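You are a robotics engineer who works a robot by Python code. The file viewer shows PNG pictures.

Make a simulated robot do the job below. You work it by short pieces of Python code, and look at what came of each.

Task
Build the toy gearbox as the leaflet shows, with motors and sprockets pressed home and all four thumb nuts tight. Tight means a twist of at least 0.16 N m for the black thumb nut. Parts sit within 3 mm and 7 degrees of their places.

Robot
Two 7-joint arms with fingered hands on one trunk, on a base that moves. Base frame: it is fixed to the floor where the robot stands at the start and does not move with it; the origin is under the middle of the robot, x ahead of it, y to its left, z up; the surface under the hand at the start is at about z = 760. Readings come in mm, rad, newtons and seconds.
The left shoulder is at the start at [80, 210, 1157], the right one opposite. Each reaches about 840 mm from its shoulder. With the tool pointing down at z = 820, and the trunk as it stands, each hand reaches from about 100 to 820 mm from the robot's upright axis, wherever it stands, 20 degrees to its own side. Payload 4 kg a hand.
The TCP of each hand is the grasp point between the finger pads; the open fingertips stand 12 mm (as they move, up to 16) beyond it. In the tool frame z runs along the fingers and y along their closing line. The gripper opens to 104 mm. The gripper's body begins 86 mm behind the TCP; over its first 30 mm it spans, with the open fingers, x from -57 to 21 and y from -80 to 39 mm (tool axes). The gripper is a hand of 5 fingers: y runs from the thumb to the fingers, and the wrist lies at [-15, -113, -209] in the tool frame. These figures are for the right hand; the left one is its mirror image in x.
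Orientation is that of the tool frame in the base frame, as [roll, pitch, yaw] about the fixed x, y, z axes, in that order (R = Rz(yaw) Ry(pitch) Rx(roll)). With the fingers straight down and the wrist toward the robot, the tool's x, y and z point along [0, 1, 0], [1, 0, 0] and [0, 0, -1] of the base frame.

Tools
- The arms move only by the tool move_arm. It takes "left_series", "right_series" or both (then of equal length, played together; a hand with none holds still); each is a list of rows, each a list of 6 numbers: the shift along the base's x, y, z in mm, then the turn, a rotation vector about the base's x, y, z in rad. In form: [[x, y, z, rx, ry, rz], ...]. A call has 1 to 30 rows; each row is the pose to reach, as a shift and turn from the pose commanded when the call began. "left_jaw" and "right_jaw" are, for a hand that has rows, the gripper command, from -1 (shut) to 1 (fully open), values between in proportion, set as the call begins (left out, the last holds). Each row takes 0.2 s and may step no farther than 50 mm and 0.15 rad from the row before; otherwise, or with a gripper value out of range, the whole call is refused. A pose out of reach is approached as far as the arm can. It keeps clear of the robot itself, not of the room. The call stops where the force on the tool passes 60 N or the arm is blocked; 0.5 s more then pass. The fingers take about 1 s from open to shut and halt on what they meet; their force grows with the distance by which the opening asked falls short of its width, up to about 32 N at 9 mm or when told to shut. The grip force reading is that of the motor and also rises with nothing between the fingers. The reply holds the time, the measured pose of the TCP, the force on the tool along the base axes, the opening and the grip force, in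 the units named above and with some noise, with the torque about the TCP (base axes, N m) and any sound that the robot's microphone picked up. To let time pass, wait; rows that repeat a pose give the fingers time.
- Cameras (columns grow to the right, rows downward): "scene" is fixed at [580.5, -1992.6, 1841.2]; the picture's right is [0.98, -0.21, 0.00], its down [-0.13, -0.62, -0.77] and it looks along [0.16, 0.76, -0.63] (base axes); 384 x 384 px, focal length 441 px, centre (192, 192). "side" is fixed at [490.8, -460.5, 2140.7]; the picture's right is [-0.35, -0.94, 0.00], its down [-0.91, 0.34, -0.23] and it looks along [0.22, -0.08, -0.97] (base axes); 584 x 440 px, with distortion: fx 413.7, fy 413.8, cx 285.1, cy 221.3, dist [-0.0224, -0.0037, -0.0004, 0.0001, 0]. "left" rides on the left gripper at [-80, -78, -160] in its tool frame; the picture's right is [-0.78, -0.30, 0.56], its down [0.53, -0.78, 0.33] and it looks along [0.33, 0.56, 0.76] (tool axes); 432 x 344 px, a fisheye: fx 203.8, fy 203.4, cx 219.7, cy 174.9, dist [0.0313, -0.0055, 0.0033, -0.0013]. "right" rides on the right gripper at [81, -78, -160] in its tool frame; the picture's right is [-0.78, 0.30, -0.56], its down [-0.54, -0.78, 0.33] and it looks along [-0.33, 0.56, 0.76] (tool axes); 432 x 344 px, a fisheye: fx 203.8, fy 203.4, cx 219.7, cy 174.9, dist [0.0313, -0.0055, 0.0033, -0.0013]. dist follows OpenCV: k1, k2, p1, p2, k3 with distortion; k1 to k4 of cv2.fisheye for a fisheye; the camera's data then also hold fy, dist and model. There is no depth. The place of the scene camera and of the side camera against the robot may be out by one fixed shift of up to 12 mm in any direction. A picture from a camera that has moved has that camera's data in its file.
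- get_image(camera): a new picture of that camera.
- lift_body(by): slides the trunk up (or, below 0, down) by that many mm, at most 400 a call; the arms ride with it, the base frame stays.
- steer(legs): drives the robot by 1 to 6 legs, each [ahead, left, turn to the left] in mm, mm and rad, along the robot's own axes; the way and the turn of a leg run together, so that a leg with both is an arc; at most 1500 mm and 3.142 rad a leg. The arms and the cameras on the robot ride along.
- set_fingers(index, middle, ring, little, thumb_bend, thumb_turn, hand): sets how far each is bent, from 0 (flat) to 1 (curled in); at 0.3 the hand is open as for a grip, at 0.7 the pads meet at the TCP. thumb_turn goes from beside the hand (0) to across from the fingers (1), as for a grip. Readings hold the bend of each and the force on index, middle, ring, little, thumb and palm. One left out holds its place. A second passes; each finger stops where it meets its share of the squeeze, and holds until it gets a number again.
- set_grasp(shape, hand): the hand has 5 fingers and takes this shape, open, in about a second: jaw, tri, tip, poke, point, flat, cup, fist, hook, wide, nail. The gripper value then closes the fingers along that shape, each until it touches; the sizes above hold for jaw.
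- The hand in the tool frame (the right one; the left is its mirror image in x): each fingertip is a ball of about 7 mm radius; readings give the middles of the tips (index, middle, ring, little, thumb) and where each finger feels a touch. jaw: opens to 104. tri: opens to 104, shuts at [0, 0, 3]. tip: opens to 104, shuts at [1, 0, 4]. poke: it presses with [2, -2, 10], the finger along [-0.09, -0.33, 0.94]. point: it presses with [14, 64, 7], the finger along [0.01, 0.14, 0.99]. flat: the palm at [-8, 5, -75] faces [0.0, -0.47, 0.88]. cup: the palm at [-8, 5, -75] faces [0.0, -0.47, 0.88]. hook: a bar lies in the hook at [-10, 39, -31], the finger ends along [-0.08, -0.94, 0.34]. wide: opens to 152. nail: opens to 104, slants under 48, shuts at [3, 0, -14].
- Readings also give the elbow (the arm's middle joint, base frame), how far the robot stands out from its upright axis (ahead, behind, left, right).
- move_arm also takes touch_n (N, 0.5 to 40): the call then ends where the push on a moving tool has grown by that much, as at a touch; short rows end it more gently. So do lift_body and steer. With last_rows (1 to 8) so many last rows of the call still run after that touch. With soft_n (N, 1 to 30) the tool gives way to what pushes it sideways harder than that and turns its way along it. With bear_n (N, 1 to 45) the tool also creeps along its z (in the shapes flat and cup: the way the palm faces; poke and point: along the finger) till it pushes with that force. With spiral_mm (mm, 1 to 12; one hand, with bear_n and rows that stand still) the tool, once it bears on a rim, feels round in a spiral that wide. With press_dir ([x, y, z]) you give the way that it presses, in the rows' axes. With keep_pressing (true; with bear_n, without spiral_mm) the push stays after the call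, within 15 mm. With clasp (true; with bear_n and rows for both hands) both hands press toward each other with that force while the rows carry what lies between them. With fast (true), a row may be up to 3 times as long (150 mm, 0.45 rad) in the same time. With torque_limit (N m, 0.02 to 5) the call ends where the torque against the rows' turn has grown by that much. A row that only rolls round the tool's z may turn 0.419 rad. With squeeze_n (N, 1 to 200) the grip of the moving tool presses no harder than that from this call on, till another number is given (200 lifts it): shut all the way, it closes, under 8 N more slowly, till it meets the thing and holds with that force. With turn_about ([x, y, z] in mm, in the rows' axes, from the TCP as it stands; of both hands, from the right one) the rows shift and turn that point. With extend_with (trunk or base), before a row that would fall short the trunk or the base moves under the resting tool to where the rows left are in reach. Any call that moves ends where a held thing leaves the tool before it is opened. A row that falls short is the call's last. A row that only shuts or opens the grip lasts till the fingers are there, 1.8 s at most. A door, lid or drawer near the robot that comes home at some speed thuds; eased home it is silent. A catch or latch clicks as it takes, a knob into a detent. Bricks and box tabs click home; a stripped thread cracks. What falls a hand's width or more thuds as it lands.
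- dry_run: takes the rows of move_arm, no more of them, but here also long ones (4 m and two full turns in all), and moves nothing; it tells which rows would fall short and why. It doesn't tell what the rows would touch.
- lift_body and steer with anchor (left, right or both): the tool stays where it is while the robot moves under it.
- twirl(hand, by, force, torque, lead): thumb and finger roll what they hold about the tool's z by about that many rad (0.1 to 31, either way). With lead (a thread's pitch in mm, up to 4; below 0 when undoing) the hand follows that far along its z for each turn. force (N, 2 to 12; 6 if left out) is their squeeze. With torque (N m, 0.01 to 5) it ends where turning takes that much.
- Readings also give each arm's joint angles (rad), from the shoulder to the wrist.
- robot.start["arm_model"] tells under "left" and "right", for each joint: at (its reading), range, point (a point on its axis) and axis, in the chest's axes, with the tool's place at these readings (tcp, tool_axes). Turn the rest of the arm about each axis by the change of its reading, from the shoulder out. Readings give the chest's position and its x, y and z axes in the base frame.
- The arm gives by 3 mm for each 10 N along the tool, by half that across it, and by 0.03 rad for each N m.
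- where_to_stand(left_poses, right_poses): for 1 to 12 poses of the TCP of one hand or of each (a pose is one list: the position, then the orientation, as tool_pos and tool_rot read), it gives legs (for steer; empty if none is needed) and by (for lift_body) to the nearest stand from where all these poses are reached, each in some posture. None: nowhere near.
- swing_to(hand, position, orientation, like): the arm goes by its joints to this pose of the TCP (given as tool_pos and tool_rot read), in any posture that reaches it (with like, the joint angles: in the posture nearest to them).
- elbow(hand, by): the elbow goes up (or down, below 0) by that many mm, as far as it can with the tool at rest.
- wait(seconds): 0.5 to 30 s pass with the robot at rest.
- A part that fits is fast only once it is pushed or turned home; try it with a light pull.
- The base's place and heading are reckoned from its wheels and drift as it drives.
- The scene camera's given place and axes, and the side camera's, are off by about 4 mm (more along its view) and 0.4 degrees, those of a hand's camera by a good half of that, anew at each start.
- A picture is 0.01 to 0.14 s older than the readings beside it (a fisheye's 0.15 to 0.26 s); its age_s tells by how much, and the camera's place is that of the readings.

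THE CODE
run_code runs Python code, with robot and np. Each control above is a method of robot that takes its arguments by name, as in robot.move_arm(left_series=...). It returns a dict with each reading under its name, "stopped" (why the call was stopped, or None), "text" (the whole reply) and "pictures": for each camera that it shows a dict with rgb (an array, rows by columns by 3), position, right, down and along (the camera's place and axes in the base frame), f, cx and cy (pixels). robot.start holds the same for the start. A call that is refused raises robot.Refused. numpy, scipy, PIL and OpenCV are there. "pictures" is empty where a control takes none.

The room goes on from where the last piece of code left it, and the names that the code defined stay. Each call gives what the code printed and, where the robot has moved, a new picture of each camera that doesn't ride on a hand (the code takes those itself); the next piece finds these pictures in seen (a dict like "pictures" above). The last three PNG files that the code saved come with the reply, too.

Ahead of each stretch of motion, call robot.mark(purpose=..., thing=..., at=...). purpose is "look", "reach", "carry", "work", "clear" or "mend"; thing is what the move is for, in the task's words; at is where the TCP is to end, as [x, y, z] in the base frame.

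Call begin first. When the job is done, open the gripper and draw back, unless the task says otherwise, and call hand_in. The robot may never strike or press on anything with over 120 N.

Request:
begin()

```text
The code runs in /workdir/runs/start0.
time: 0.0
left_tool_pos: [542.5, 171.3, 954.7]
left_tool_rot: [3.141, 0.001, 1.571]
left_force: [0.7, 0.6, -0.2]
left_wrist_torque: [0.02, -0.01, 0.02]
left_gripper_width: 103.9
left_grip_force: 0.0
left_shape: jaw
left_bend: [0.3, 0.3, 0.3, 0.3, 0.3, 0.97]
left_finger forces: [0.0, 0.0, 0.1, 0.0, 0.0, 0.0]
left_fingertips: [[-5.8, 58.8, 2.7], [11.5, 58.5, 4.2], [27.3, 59.4, -0.2], [43.4, 56.3, -19.3], [-0.1, -59.9, 1.4]]
left_joint angles: [-0.044, 0.71, -0.035, 1.778, -0.024, -1.841, 0.063]
left_elbow: [262.0, 205.5, 915.7]
right_tool_pos: [455.9, -189.5, 957.0]
right_tool_rot: [-3.141, 0.001, 1.571]
right_force: [-0.3, 0.2, 0.2]
right_wrist_torque: [0.02, -0.02, 0.01]
right_gripper_width: 103.5
right_grip_force: 0.1
right_shape: jaw
right_bend: [0.3, 0.3, 0.3, 0.3, 0.3, 0.97]
right_finger forces: [0.0, 0.0, 0.0, 0.0, 0.0, 0.1]
right_fingertips: [[5.2, 59.0, 3.7], [-10.4, 58.4, 3.7], [-28.1, 58.7, 0.3], [-42.8, 57.2, -18.7], [-0.3, -59.1, 1.9]]
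right_joint angles: [0.255, 0.576, -0.318, 2.117, 0.141, -2.014, 0.175]
right_elbow: [219.2, -253.1, 894.2]
trunk travel left (down, up): [-532.0, 308.0]
robot x, y, heading: [-1.9, -0.4, 0.001]
stands out: [618.0, 270.0, 277.0, 306.0]
chest position: [3.7, 0.2, 1155.6]
chest axes: [[1.0, 0.0, -0.0026], [0.0, 1.0, 0.0001], [0.0026, -0.0001, 1.0]]
at 0 s; pictures: scene, side
```

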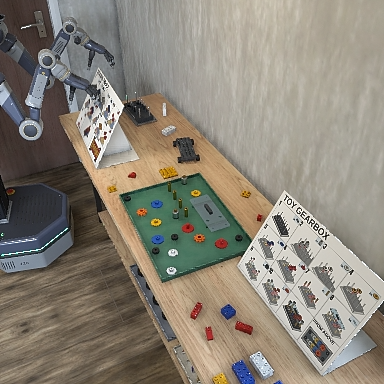

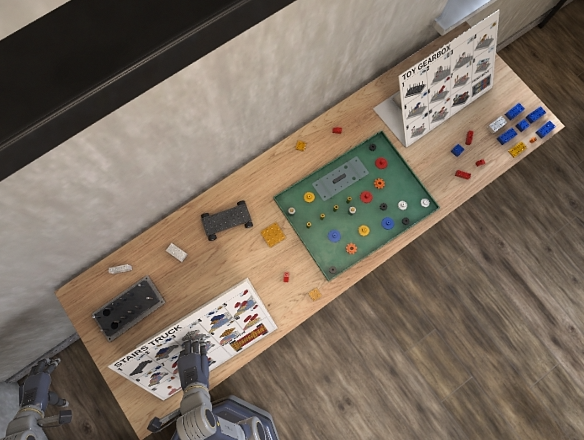

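```python
from PIL import Image
import cv2, json
print(robot.start.keys())
print(robot.start['arm_model'])
for k,v in robot.start['pictures'].items():
    print(k,{a:b for a,b in v.items() if a!='rgb'})
def save(rgb,name,scale=1,box=None):
    im=Image.fromarray(np.asarray(rgb).astype(np.uint8))
    if box: im=im.crop(box)
    im=im.resize((int(im.width*scale),int(im.height*scale)),Image.LANCZOS)
    im.save(name)
save(robot.start['pictures']['scene']['rgb'],'scene.png',3)
save(robot.start['pictures']['side']['rgb'],'side.png',2.5)
```

```text
dict_keys(['stopped', 'text', 'time', 'left_tool_pos', 'left_tool_rot', 'left_force', 'left_wrist_torque', 'left_gripper_width', 'left_grip_force', 'left_shape', 'left_bend', 'left_finger forces', 'left_fingertips', 'left_joint angles', 'left_elbow', 'right_tool_pos', 'right_tool_rot', 'right_force', 'right_wrist_torque', 'right_gripper_width', 'right_grip_force', 'right_shape', 'right_bend', 'right_finger forces', 'right_fingertips', 'right_joint angles', 'right_elbow', 'trunk travel left (down, up)', 'robot x, y, heading', 'stands out', 'chest position', 'chest axes', 'pictures', 'arm_model'])
{'left': {'at': [-0.04294, 0.71017, -0.03473, 1.77779, -0.02461, -1.84202, 0.06231], 'range': [[-1.8675, 1.8675], [-1.15192, 2.16421], [-2.56563, 2.56563], [0.03491, 2.56563], [-2.86234, 2.86234], [-2.00713, 2.00713], [-3.00197, 3.00197]], 'point': [[76.8, 210.2, 70.3], [77.0, 210.2, 0.3], [135.8, 207.6, -67.8], [257.9, 203.1, -239.8], [300.0, 198.2, -151.3], [423.1, 186.0, 10.9], [465.5, 186.0, -44.9]], 'axis': [[-0.0026, 0.0001, 1.0], [-0.0429, -0.9991, 0.0], [-0.6533, 0.028, 0.7566], [-0.069, -0.9974, -0.0226], [-0.6036, 0.0598, -0.7951], [-0.0494, -0.9981, -0.0376], [-0.6051, 0.0, 0.7962]], 'slides': [False, False, False, False, False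, False, False], 'tcp': [537.4, 171.0, -197.9], 'tool_axes': [[-0.0001, 1.0, -0.0001], [1.0, 0.0001, 0.0041], [0.0041, -0.0001, -1.0]]}, 'right': {'at': [0.25482, 0.57683, -0.31695, 2.11656, 0.14085, -2.01394, 0.17436], 'range': [[-1.8675, 1.8675], [-1.15192, 2.16421], [-2.56563, 2.56563], [0.03491, 2.56563], [-2.86234, 2.86234], [-2.00713, 2.00713], [-3.00197, 3.00197]], 'point': [[76.8, -209.8, 70.3], [77.0, -209.8, 0.3], [124.7, -222.2, -75.0], [219.0, -253.1, -261.1], [244.3, -236.7, -167.8], [336.1, -204.5, 11.5], [378.4, -204.6, -44.2]], 'axis': [[0.0026, -0.0001, -1.0], [-0.2521, -0.9677, -0.0005], [0.5299, -0.1376, -0.8368], [0.0128, -0.9853, 0.1702], [0.4497, 0.1577, 0.8792], [0.1381, -0.9847, 0.1059], [0.6044, -0.0009, -0.7967]], 'slides': [False, False, False, False, False, False, False], 'tcp': [450.2, -189.8, -197.4], 'tool_axes': [[0.0001, 1.0, -0.0011], [1.0, -0.0001, 0.0032], [0.0032, -0.0011, -1.0]]}}
scene {'position': array([  580.5, -1992.6,  1841.2]), 'right': array([ 0.9781, -0.2081,  0.    ]), 'down': array([-0.1316, -0.6186, -0.7746]), 'along': array([ 0.1612,  0.7576, -0.6324]), 'f': 441.1, 'cx': 192.0, 'cy': 192.0, 'age_s': 0.119}
right {'position': array([ 377.5, -110.3, 1116.8]), 'right': array([ 0.2974, -0.7759,  0.5563]), 'down': array([-0.7773, -0.5351, -0.3309]), 'along': array([ 0.5545, -0.3341, -0.7622]), 'f': 203.8, 'cx': 219.7, 'cy': 174.9, 'fy': 203.4, 'dist': array([ 0.0313, -0.0055,  0.0033, -0.0013]), 'model': 'fisheye', 'age_s': 0.193}
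left {'position': array([ 465.2,   90.8, 1115.9]), 'right': array([-0.2971, -0.7759, -0.5564]), 'down': array([-0.7766,  0.5353, -0.332 ]), 'along': array([ 0.5554,  0.3336, -0.7617]), 'f': 203.8, 'cx': 219.7, 'cy': 174.9, 'fy': 203.4, 'dist': array([ 0.0313, -0.0055,  0.0033, -0.0013]), 'model': 'fisheye', 'age_s': 0.208}
side {'position': array([ 490.8, -460.5, 2140.7]), 'right': array([-0.3536, -0.9354,  0.    ]), 'down': array([-0.9095,  0.3438, -0.2338]), 'along': array([ 0.2187, -0.0827, -0.9723]), 'f': 413.7, 'cx': 285.1, 'cy': 221.3, 'fy': 413.8, 'dist': array([-0.0224, -0.0037, -0.0004,  0.0001,  0.    ]), 'model': 'radial', 'age_s': 0.128}
at 0 s; pictures: scene.png, side.png
```

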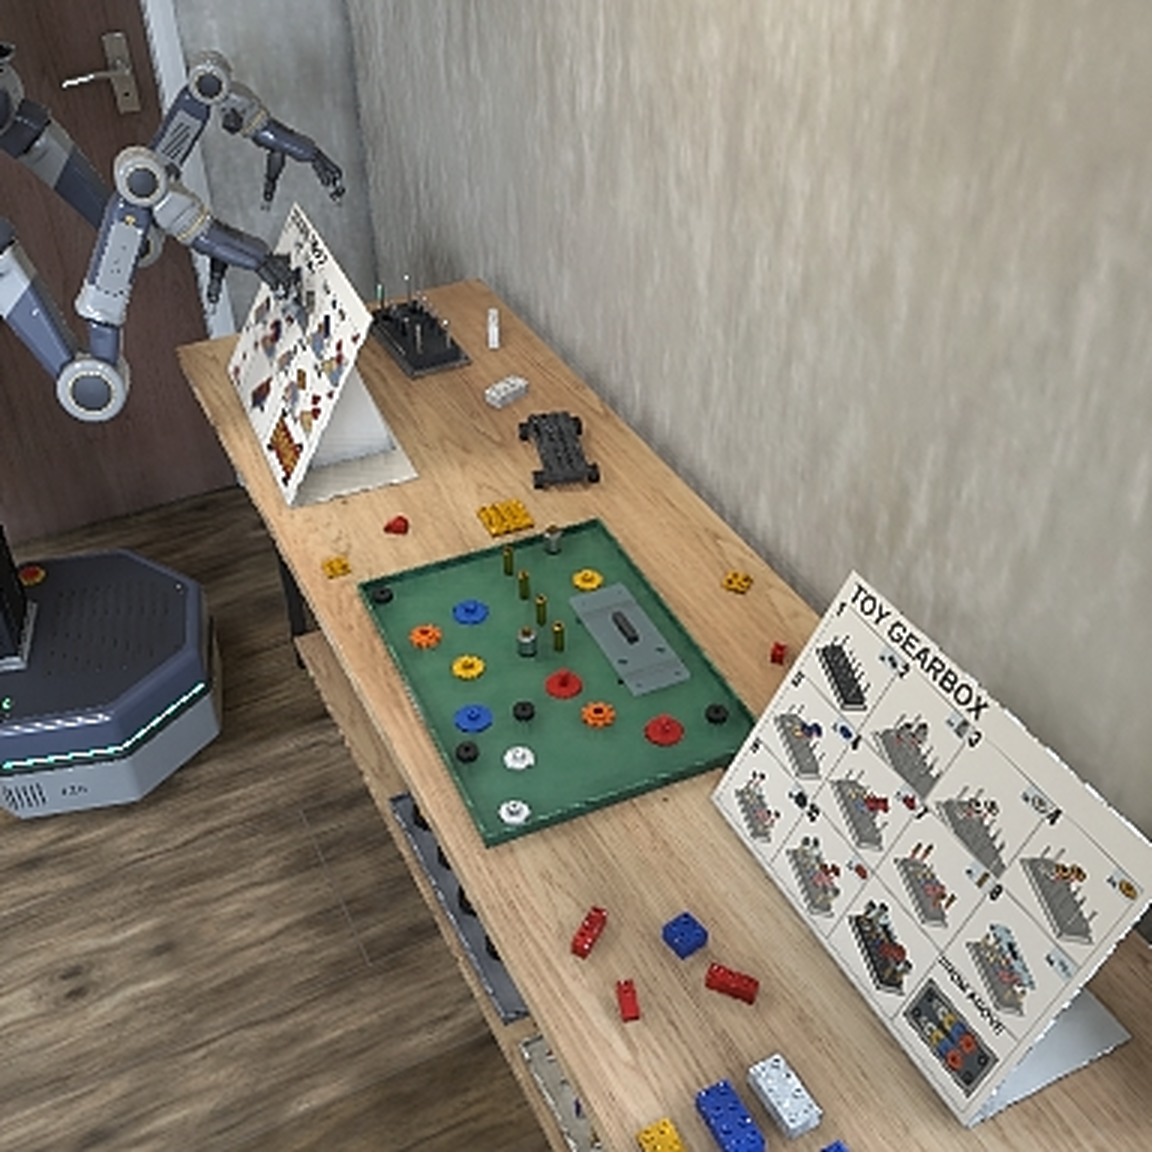

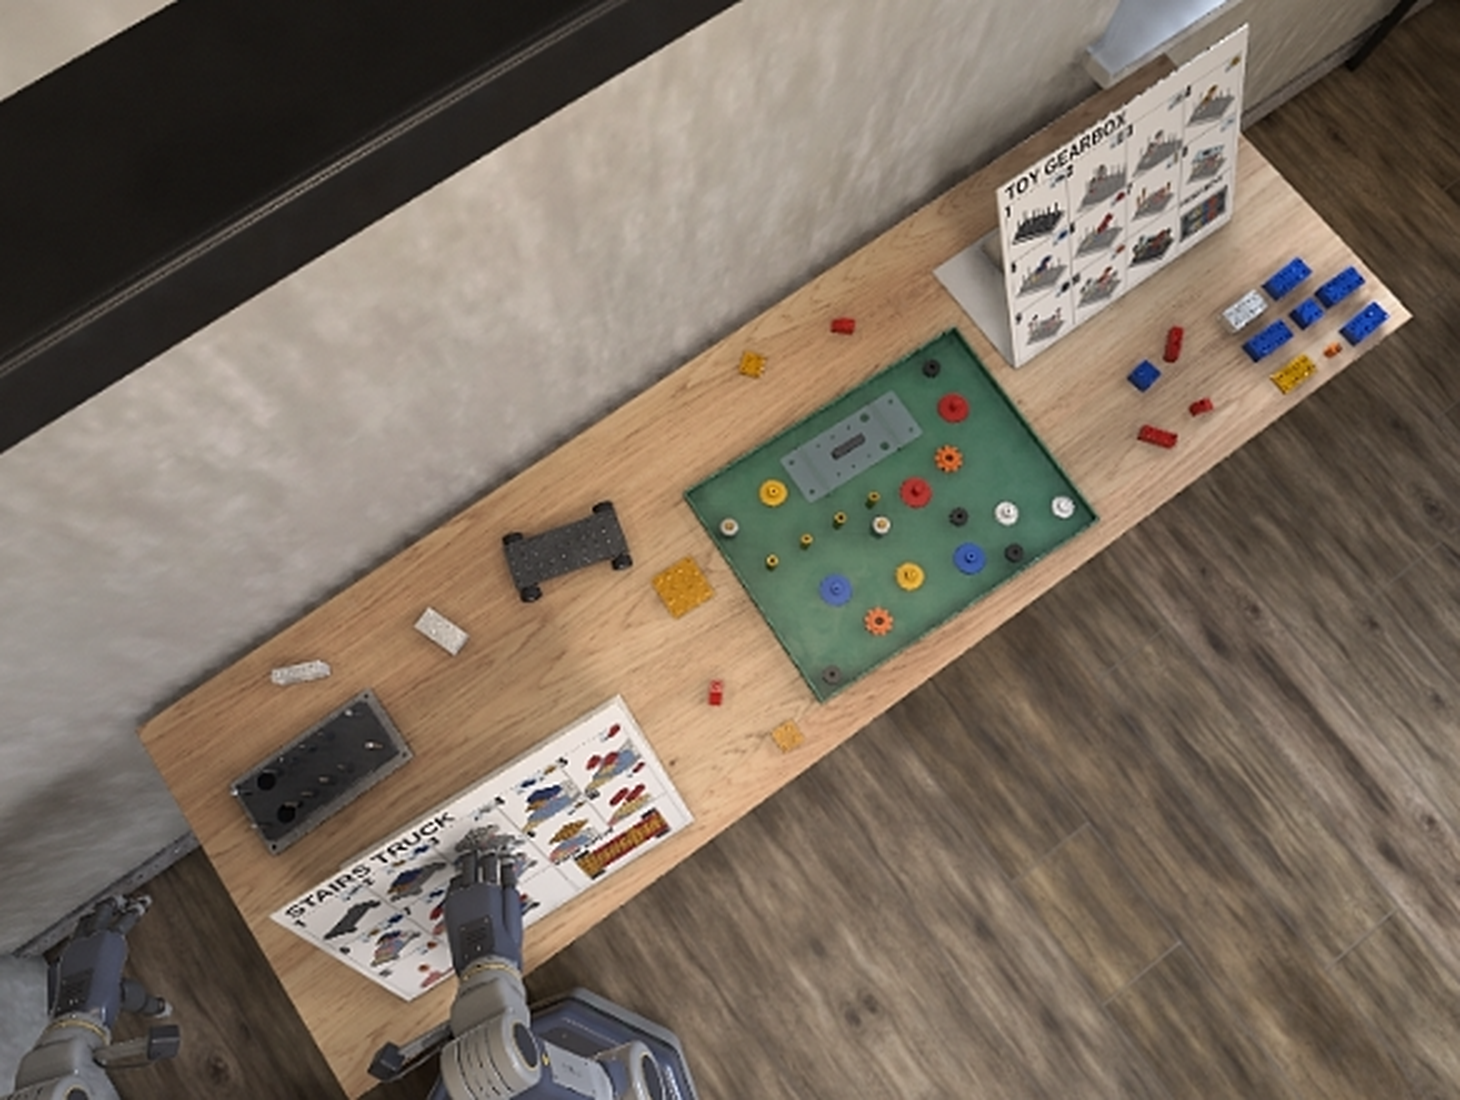

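```python
from scipy.spatial.transform import Rotation as Rot
def ray(p,u,v):
    f=p['f']; fy=p.get('fy',f)
    m=p.get('model')
    K=np.array([[f,0,p['cx']],[0,fy,p['cy']],[0,0,1.]])
    pt=np.array([[[u,v]]],dtype=np.float64)
    if m=='fisheye': x,y=cv2.fisheye.undistortPoints(pt,K,np.array(p['dist'],float).reshape(4,1))[0,0]
    elif m=='radial': x,y=cv2.undistortPoints(pt,K,np.array(p['dist'],float))[0,0]
    else: x,y=(u-p['cx'])/f,(v-p['cy'])/fy
    d=x*np.array(p['right'])+y*np.array(p['down'])+np.array(p['along'])
    return np.array(p['position'],float),d/np.linalg.norm(d)
def onz(p,u,v,z):
    o,d=ray(p,u,v); return o+d*(z-o[2])/d[2]
def proj(p,X):
    X=np.atleast_2d(np.array(X,float))-np.array(p['position'])
    c=np.stack([X@np.array(p['right']),X@np.array(p['down']),X@np.array(p['along'])],1)
    f=p['f']; fy=p.get('fy',f); m=p.get('model')
    if m=='fisheye':
        r=np.hypot(c[:,0],c[:,1]); th=np.arctan2(r,c[:,2]); k=p['dist']
        td=th*(1+k[0]*th**2+k[1]*th**4+k[2]*th**6+k[3]*th**8); s=td/np.maximum(r,1e-9)
        x,y=c[:,0]*s,c[:,1]*s
    else:
        x,y=c[:,0]/c[:,2],c[:,1]/c[:,2]
        if m=='radial':
            k1,k2,p1,p2,k3=p['dist']; r2=x*x+y*y; s=1+k1*r2+k2*r2**2+k3*r2**3
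            x,y=x*s+2*p1*x*y+p2*(r2+2*x*x),y*s+p1*(r2+2*y*y)+2*p2*x*y
    return np.stack([f*x+p['cx'],fy*y+p['cy']],1)
def tri(obs):
    A=np.zeros((3,3)); b=np.zeros(3); rs=[]
    for p,u,v in obs:
        o,d=ray(p,u,v); M=np.eye(3)-np.outer(d,d); A+=M; b+=M@o; rs.append((o,M))
    X=np.linalg.solve(A,b)
    return X,[float(np.linalg.norm(M@(X-o))) for o,M in rs]
np.set_printoptions(precision=1,suppress=True,linewidth=160)
S0=robot.start['pictures']['side']; C0=robot.start['pictures']['scene']
def sd(u,v): return ((u+.5)/2.5-.5,(v+.5)/2.5-.5)
def sc(u,v): return ((u+.5)/3-.5,(v+.5)/3-.5)
for n,a,b in [('traycornerFL',(822,700),(360,584)),('traycornerBL',(685,494),(598,519)),('trayFR',(1098,517),(490,845)),('tableBL',(138,730),(478,280)),('truck top L',(271,916),(296,204)),('truck top R',(620,695),(370,320)),('truck bot R',(692,822),(290,505)),('gear top L',(997,188),(855,570)),('gear bot L',(1015,366),(712,797)),('gear bot R',(1233,214),(968,1124)),('red',(953,408),(664,730)),('nut',(832,675),(382,595)),('base',(412,755),(412,378))]:
    print(n,tri([(S0,*sd(*a)),(C0,*sc(*b))]))
for n,a in [('tBL',(138,730)),('tFL',(352,1098)),('tFR',(1412,316)),('tBR',(1165,55)),('b1',(229,783)),('b2',(369,688)),('b3',(412,755)),('b4',(272,856))]:
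    print(n,onz(S0,*sd(*a),760))
save(robot.start['pictures']['left']['rgb'],'l.png',2.5)
save(robot.start['pictures']['right']['rgb'],'r.png',2.5)
save(C0['rgb'],'leaf.png',7,(230,185,384,384))
```

```text
traycornerFL (array([ 572.5, -643.2,  751.2]), [8.250061859847198, 8.25006185984715])
traycornerBL (array([ 905.5, -572.1,  751.4]), [6.967024027353982, 6.967024027354015])
trayFR (array([  670.3, -1100.8,   750.5]), [7.233455431201464, 7.233455431201534])
tableBL (array([864. , 246.5, 714.1]), [5.300061929418562, 5.3000619294183915])
truck top L (array([553.5,  24.1, 985.2]), [7.573494181687092, 7.5734941816874795])
truck top R (array([ 637. , -405. , 1000.3]), [2.386389828302279, 2.38638982830238])
truck bot R (array([ 487.8, -424.6,  734.4]), [10.617310887881073, 10.617310887881104])
gear top L (array([ 1060. , -1048.6,  1012.2]), [4.567196791409631, 4.567196791409552])
gear bot L (array([  916.8, -1086.9,   751.4]), [5.779768309751641, 5.779768309751275])
gear bot R (array([ 1022.2, -1494.8,   762.5]), [5.9762200062250725, 5.976220006224985])
red (array([ 891.2, -977.2,  749.1]), [7.1384272910635325, 7.13842729106351])
nut (array([ 598.5, -668.7,  749. ]), [7.915909105610532, 7.915909105610434])
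base (array([ 699.9, -102. ,  727.2]), [7.979929417494376, 7.979929417494342])
tBL [846.7 223.1 760. ]
tFL [314.8  81.4 760. ]
tFR [  774.5 -1667.4   760. ]
tBR [ 1304.2 -1526.1   760. ]
b1 [737.  125.9 760. ]
b2 [791.9 -82.4 760. ]
b3 [ 687.2 -110.7  760. ]
b4 [627.8  97.  760. ]
at 0 s; pictures: l.png, r.png, leaf.png
```

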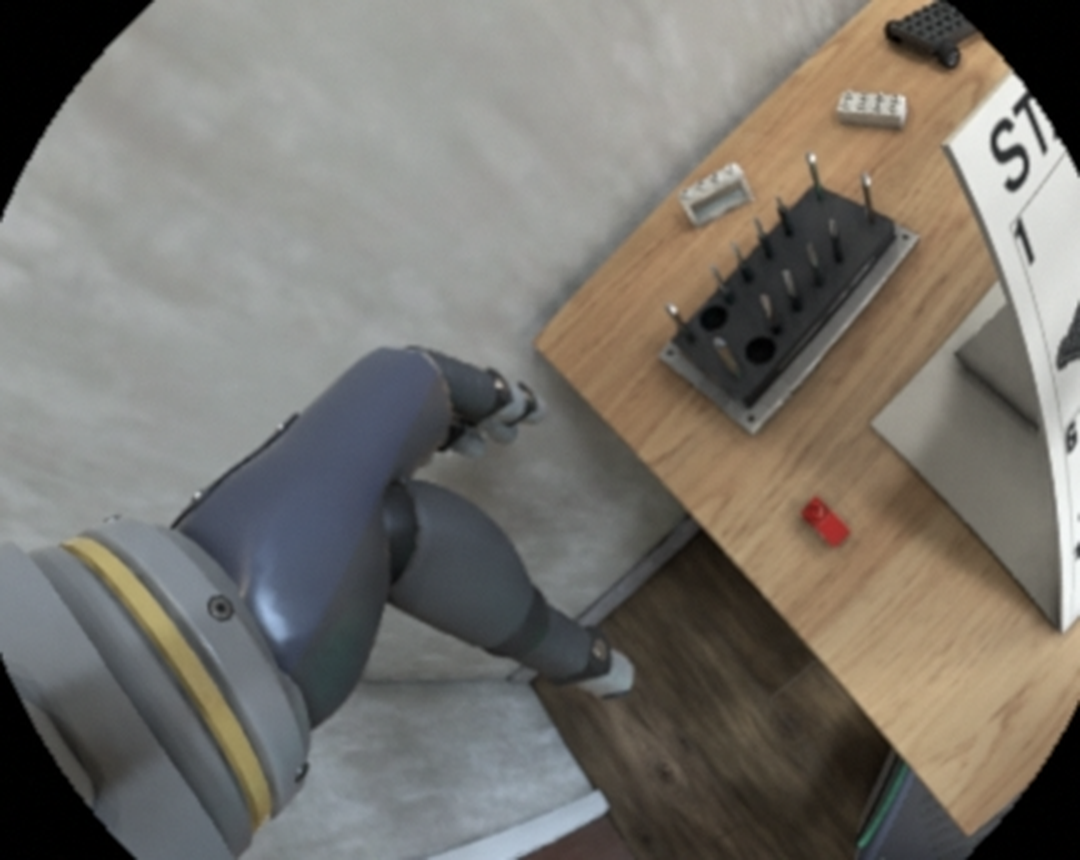

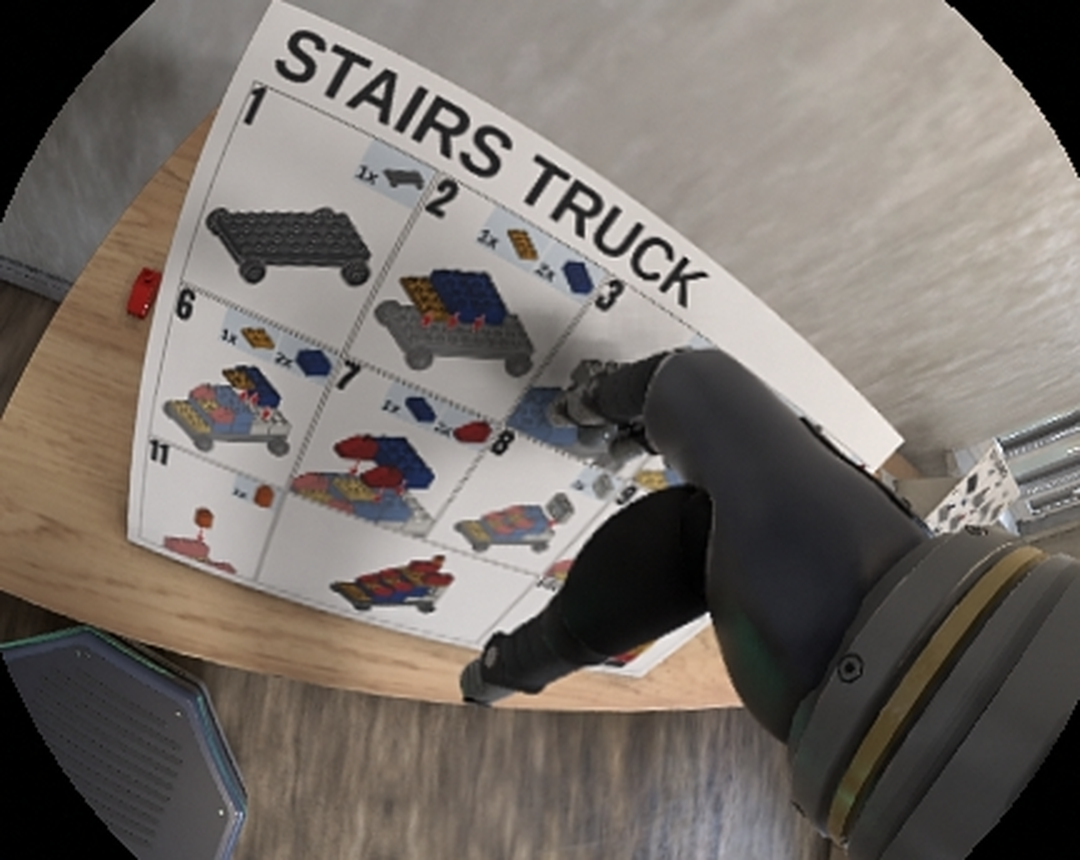

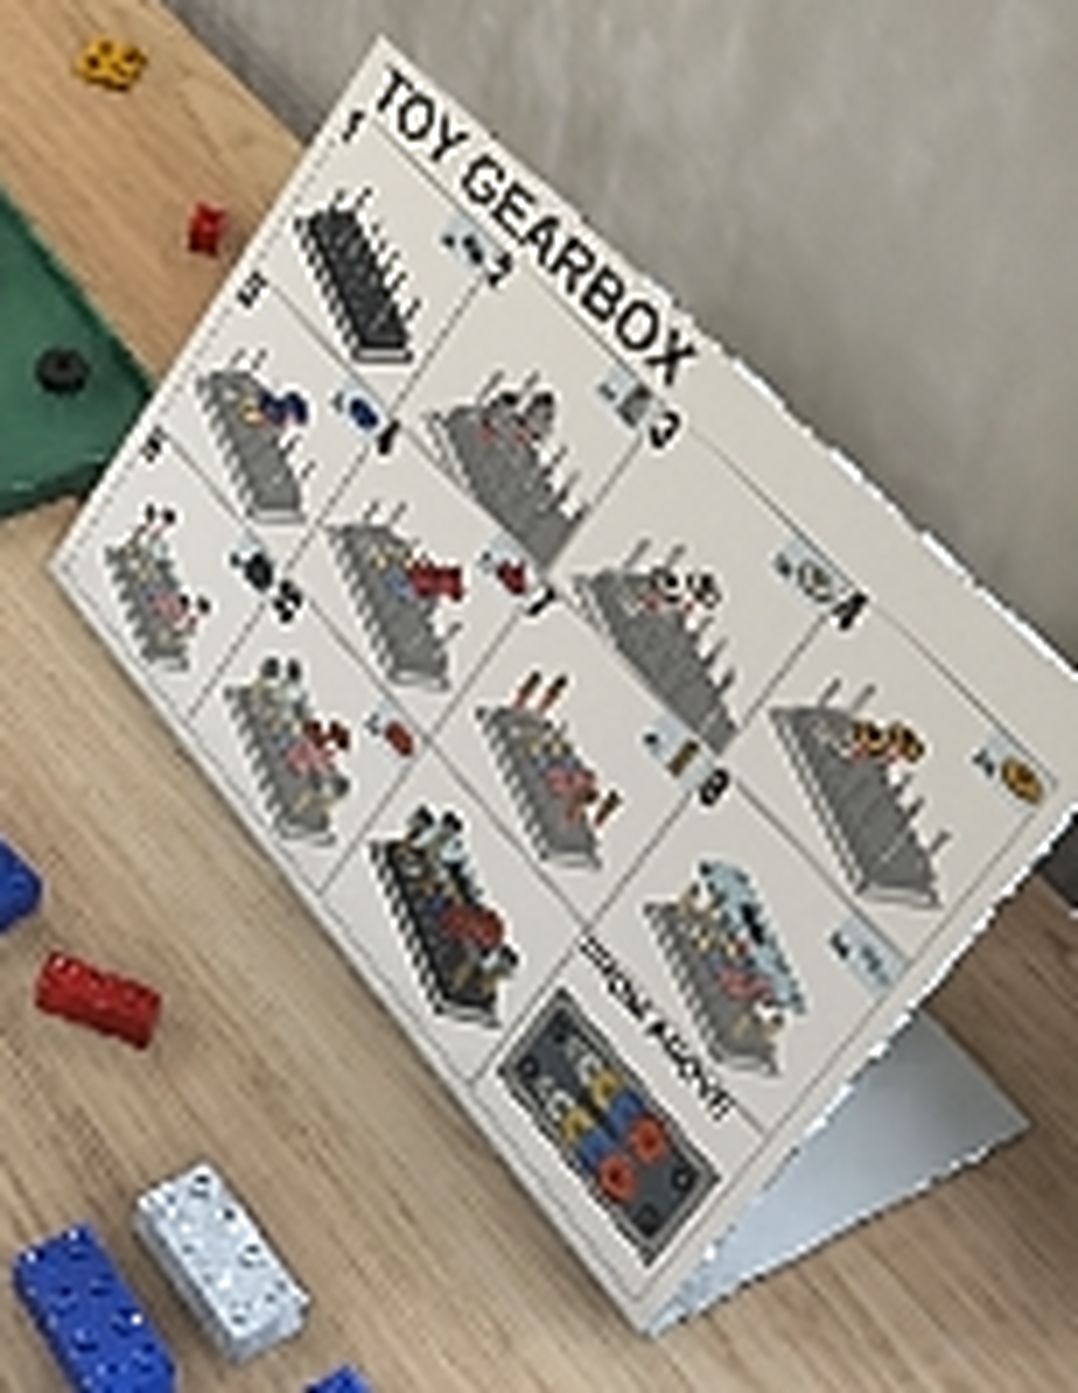

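```python
import time
L0=robot.start['pictures']['left']; R0=robot.start['pictures']['right']
TH=np.radians(14.7)
A_=np.array([np.cos(TH),np.sin(TH),0]); L_=np.array([-np.sin(TH),np.cos(TH),0]); Z_=np.array([0,0,1.])
RT=np.stack([A_,L_,Z_],1)
def T(X): return np.array(X)@RT
def B(X): return RT@np.array(X,float)
print('floor corner',T(onz(L0,*sd(535,680),0)),'wall',T(onz(L0,*sd(690,540),0)),'leftwall',T(onz(L0,*sd(600,795),0)))
print('door bottom',T(onz(C0,*sc(20,540),0)),T(onz(C0,*sc(230,490),0)))
print('table corner',T(onz(L0,*sd(535,345),760)),T(onz(L0,*sd(968,835),760)))
for n,a in [('b1',(658,355)),('b3',(919,236)),('b4',(753,434)),('foot',(872,425)),('botL',(1062,629))]: print(n,T(onz(L0,*sd(*a),760)))
X,r=tri([(L0,*sd(945,146)),(R0,*sd(272,0)),(S0,*sd(271,916))]);print('topL',T(X),r)
X,r=tri([(R0,*sd(904,439)),(S0,*sd(620,695))]);print('topR',T(X),r)
X,r=tri([(L0,*sd(1062,629)),(R0,*sd(128,540)),(S0,*sd(408,999))]);print('botL',T(X),r)
X,r=tri([(R0,*sd(640,677)),(S0,*sd(692,822))]);print('botR',T(X),r)
X,r=tri([(L0,*sd(535,345)),(S0,*sd(138,730))]);print('tBL',T(X),r)
for n,a in [('trayFL',(822,700)),('trayBL',(685,494)),('trayBR',(953,328)),('trayFR',(1098,517))]: print(n,T(onz(S0,*sd(*a),770)))
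save(L0['rgb'],'l.png',9,(250,50,380,185))
save(S0['rgb'],'s.png',7,(268,122,446,288))
save(C0['rgb'],'c.png',9,(112,165,258,288))
```

```text
floor corner [866.7 664.3   0. ] wall [874.6 125.6   0. ] leftwall [527.  676.3   0. ]
door bottom [ -4.1 629.2   0. ] [475.8 607.   -0. ]
table corner [863.4   6.1 760. ] [314.4   3.5 760. ]
b1 [739.7 -66.3 760. ]
b3 [ 629.4 -288.3  760. ]
b4 [625.2 -68.6 760. ]
foot [ 562.7 -130.8  760. ]
botL [ 372.6 -120.9  760. ]
topL [ 525.8 -128.  1020.1] [2.198438141700494, 2.932990686603104, 3.284697861999018]
topR [ 504.  -554.9 1021.6] [4.505571648507569, 4.505571648507566]
botL [ 374.6 -119.6  763.2] [1.1412730106427034, 7.372661743206879, 8.341259528725413]
botR [ 349.  -533.3  769.4] [4.798443123387281, 4.798443123387345]
tBL [881.9   7.8 743.2] [0.059996275451726096, 0.059996275451762705]
trayFL [ 382.1 -762.9  770. ]
trayBL [ 718.9 -778.3  770. ]
trayBR [  699.5 -1236.5   770. ]
trayFR [  362.  -1223.5   770. ]
at 0 s; pictures: l.png, s.png, c.png
```

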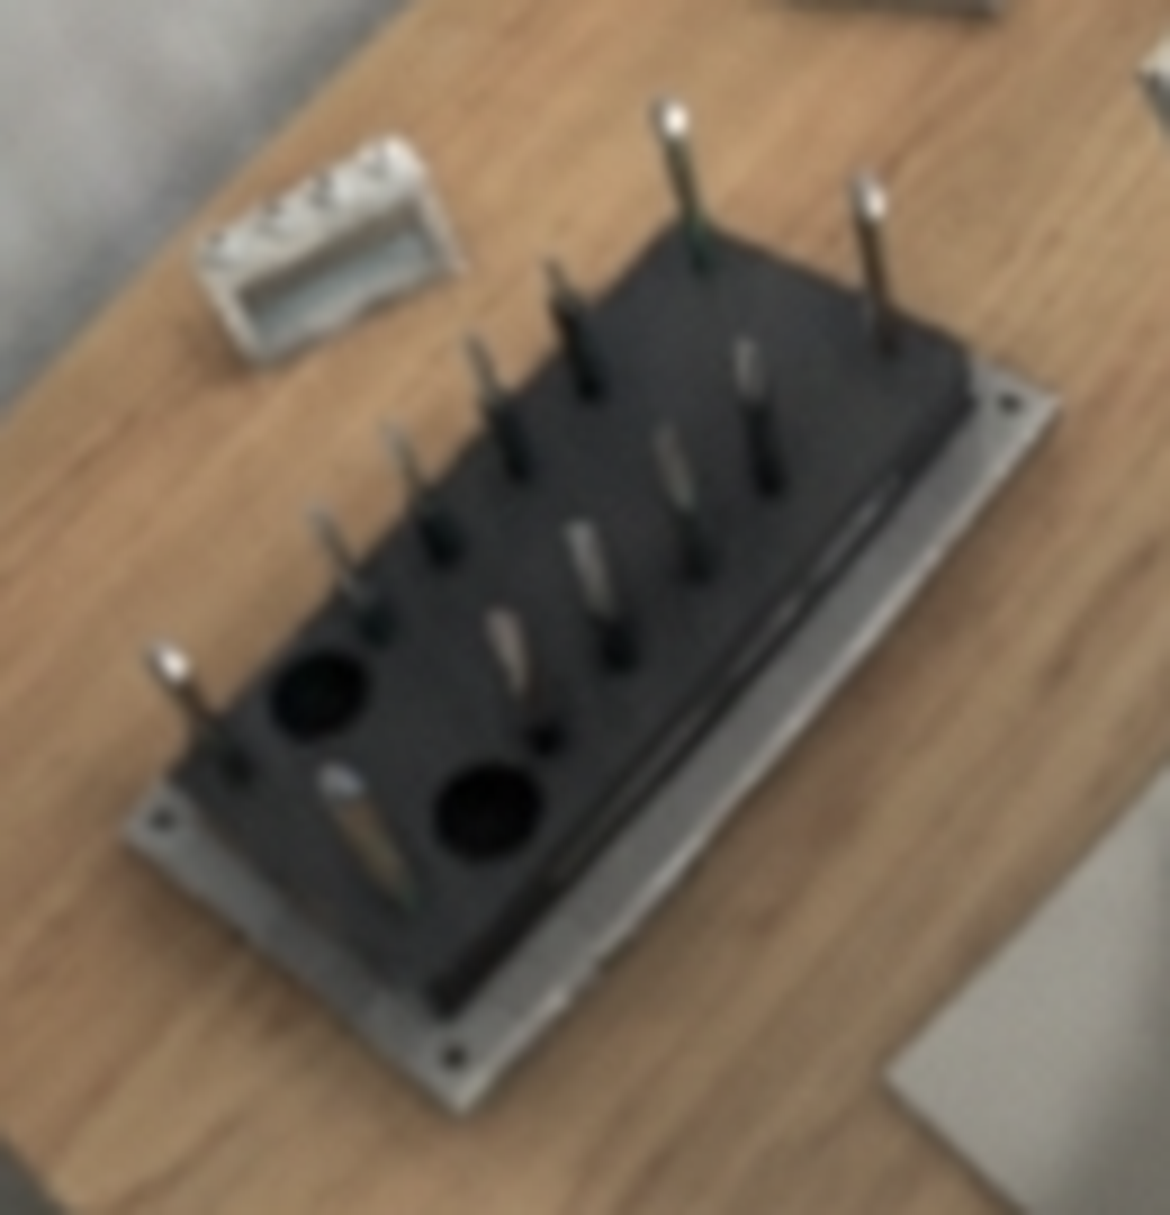

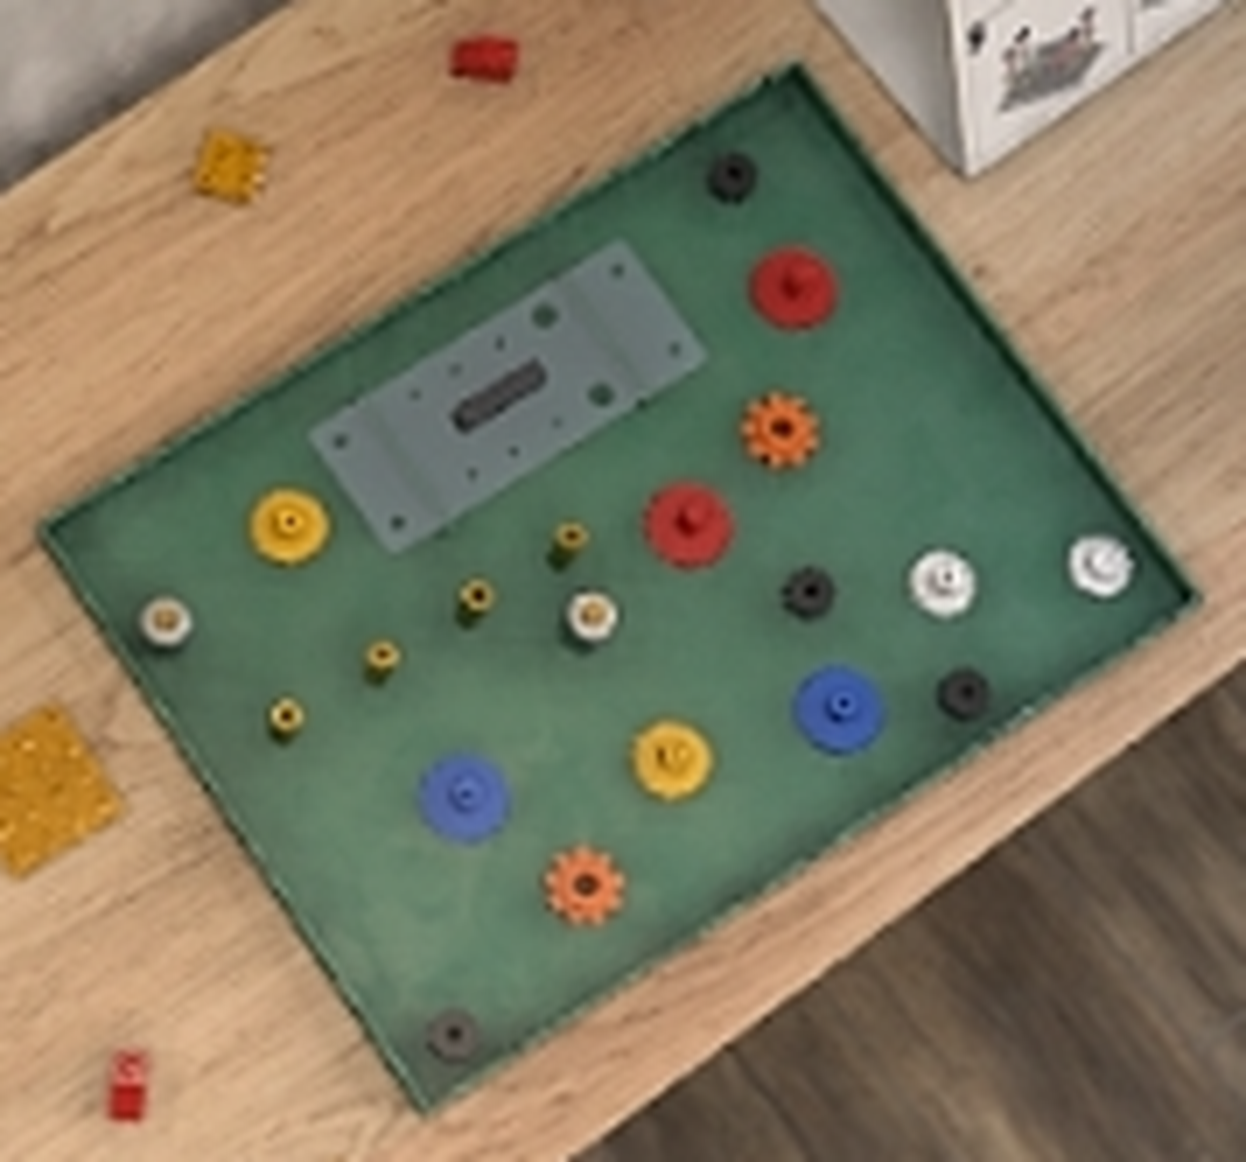

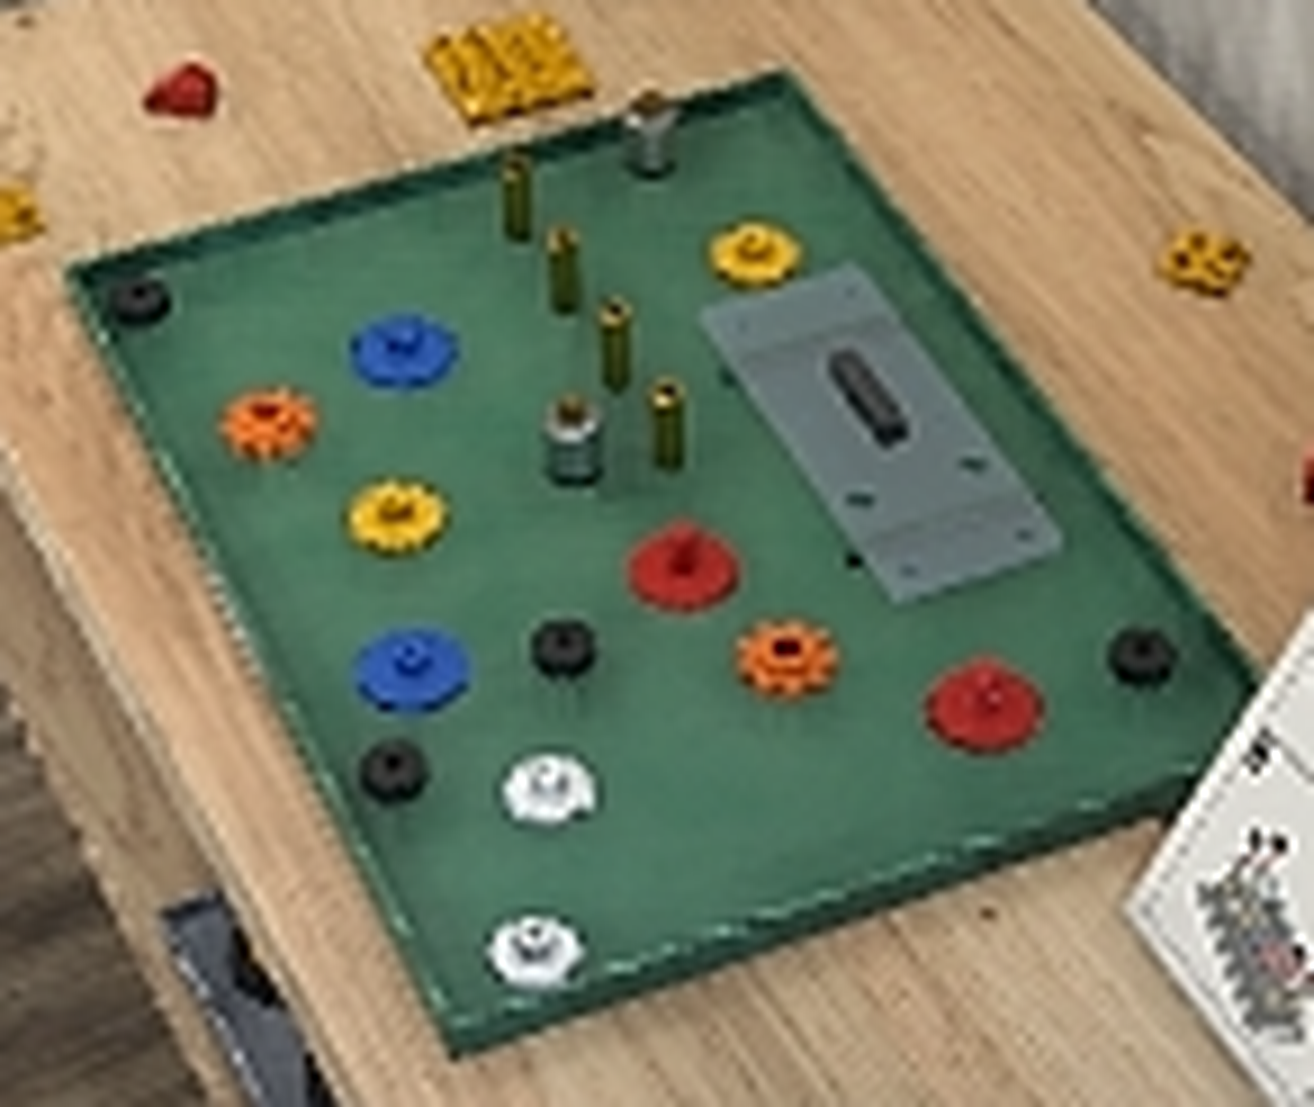

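```python
ims=[robot.get_image(camera='scene') for i in range(6)]
print(ims[0].keys())
def getpic(r,c):
    return r['pictures'][c] if 'pictures' in r else r
C1=dict(getpic(ims[0],'scene')); C1['rgb']=np.mean([getpic(r,'scene')['rgb'].astype(float) for r in ims],0)
print(ims[0].get('time'),ims[-1].get('time'))
g=(np.clip(C1['rgb']/255,0,1)**0.7*255)
save(g,'c.png',5,(0,0,200,290))
save((R0['rgb']/255.)**0.7*255,'r.png',6,(0,200,200,344))
save((L0['rgb']/255.)**0.6*255,'l.png',5,(170,130,432,344))
```

```text
dict_keys(['stopped', 'text', 'taken', 'pictures'])
None None
at 0 s; pictures: c.png, r.png, l.png
```

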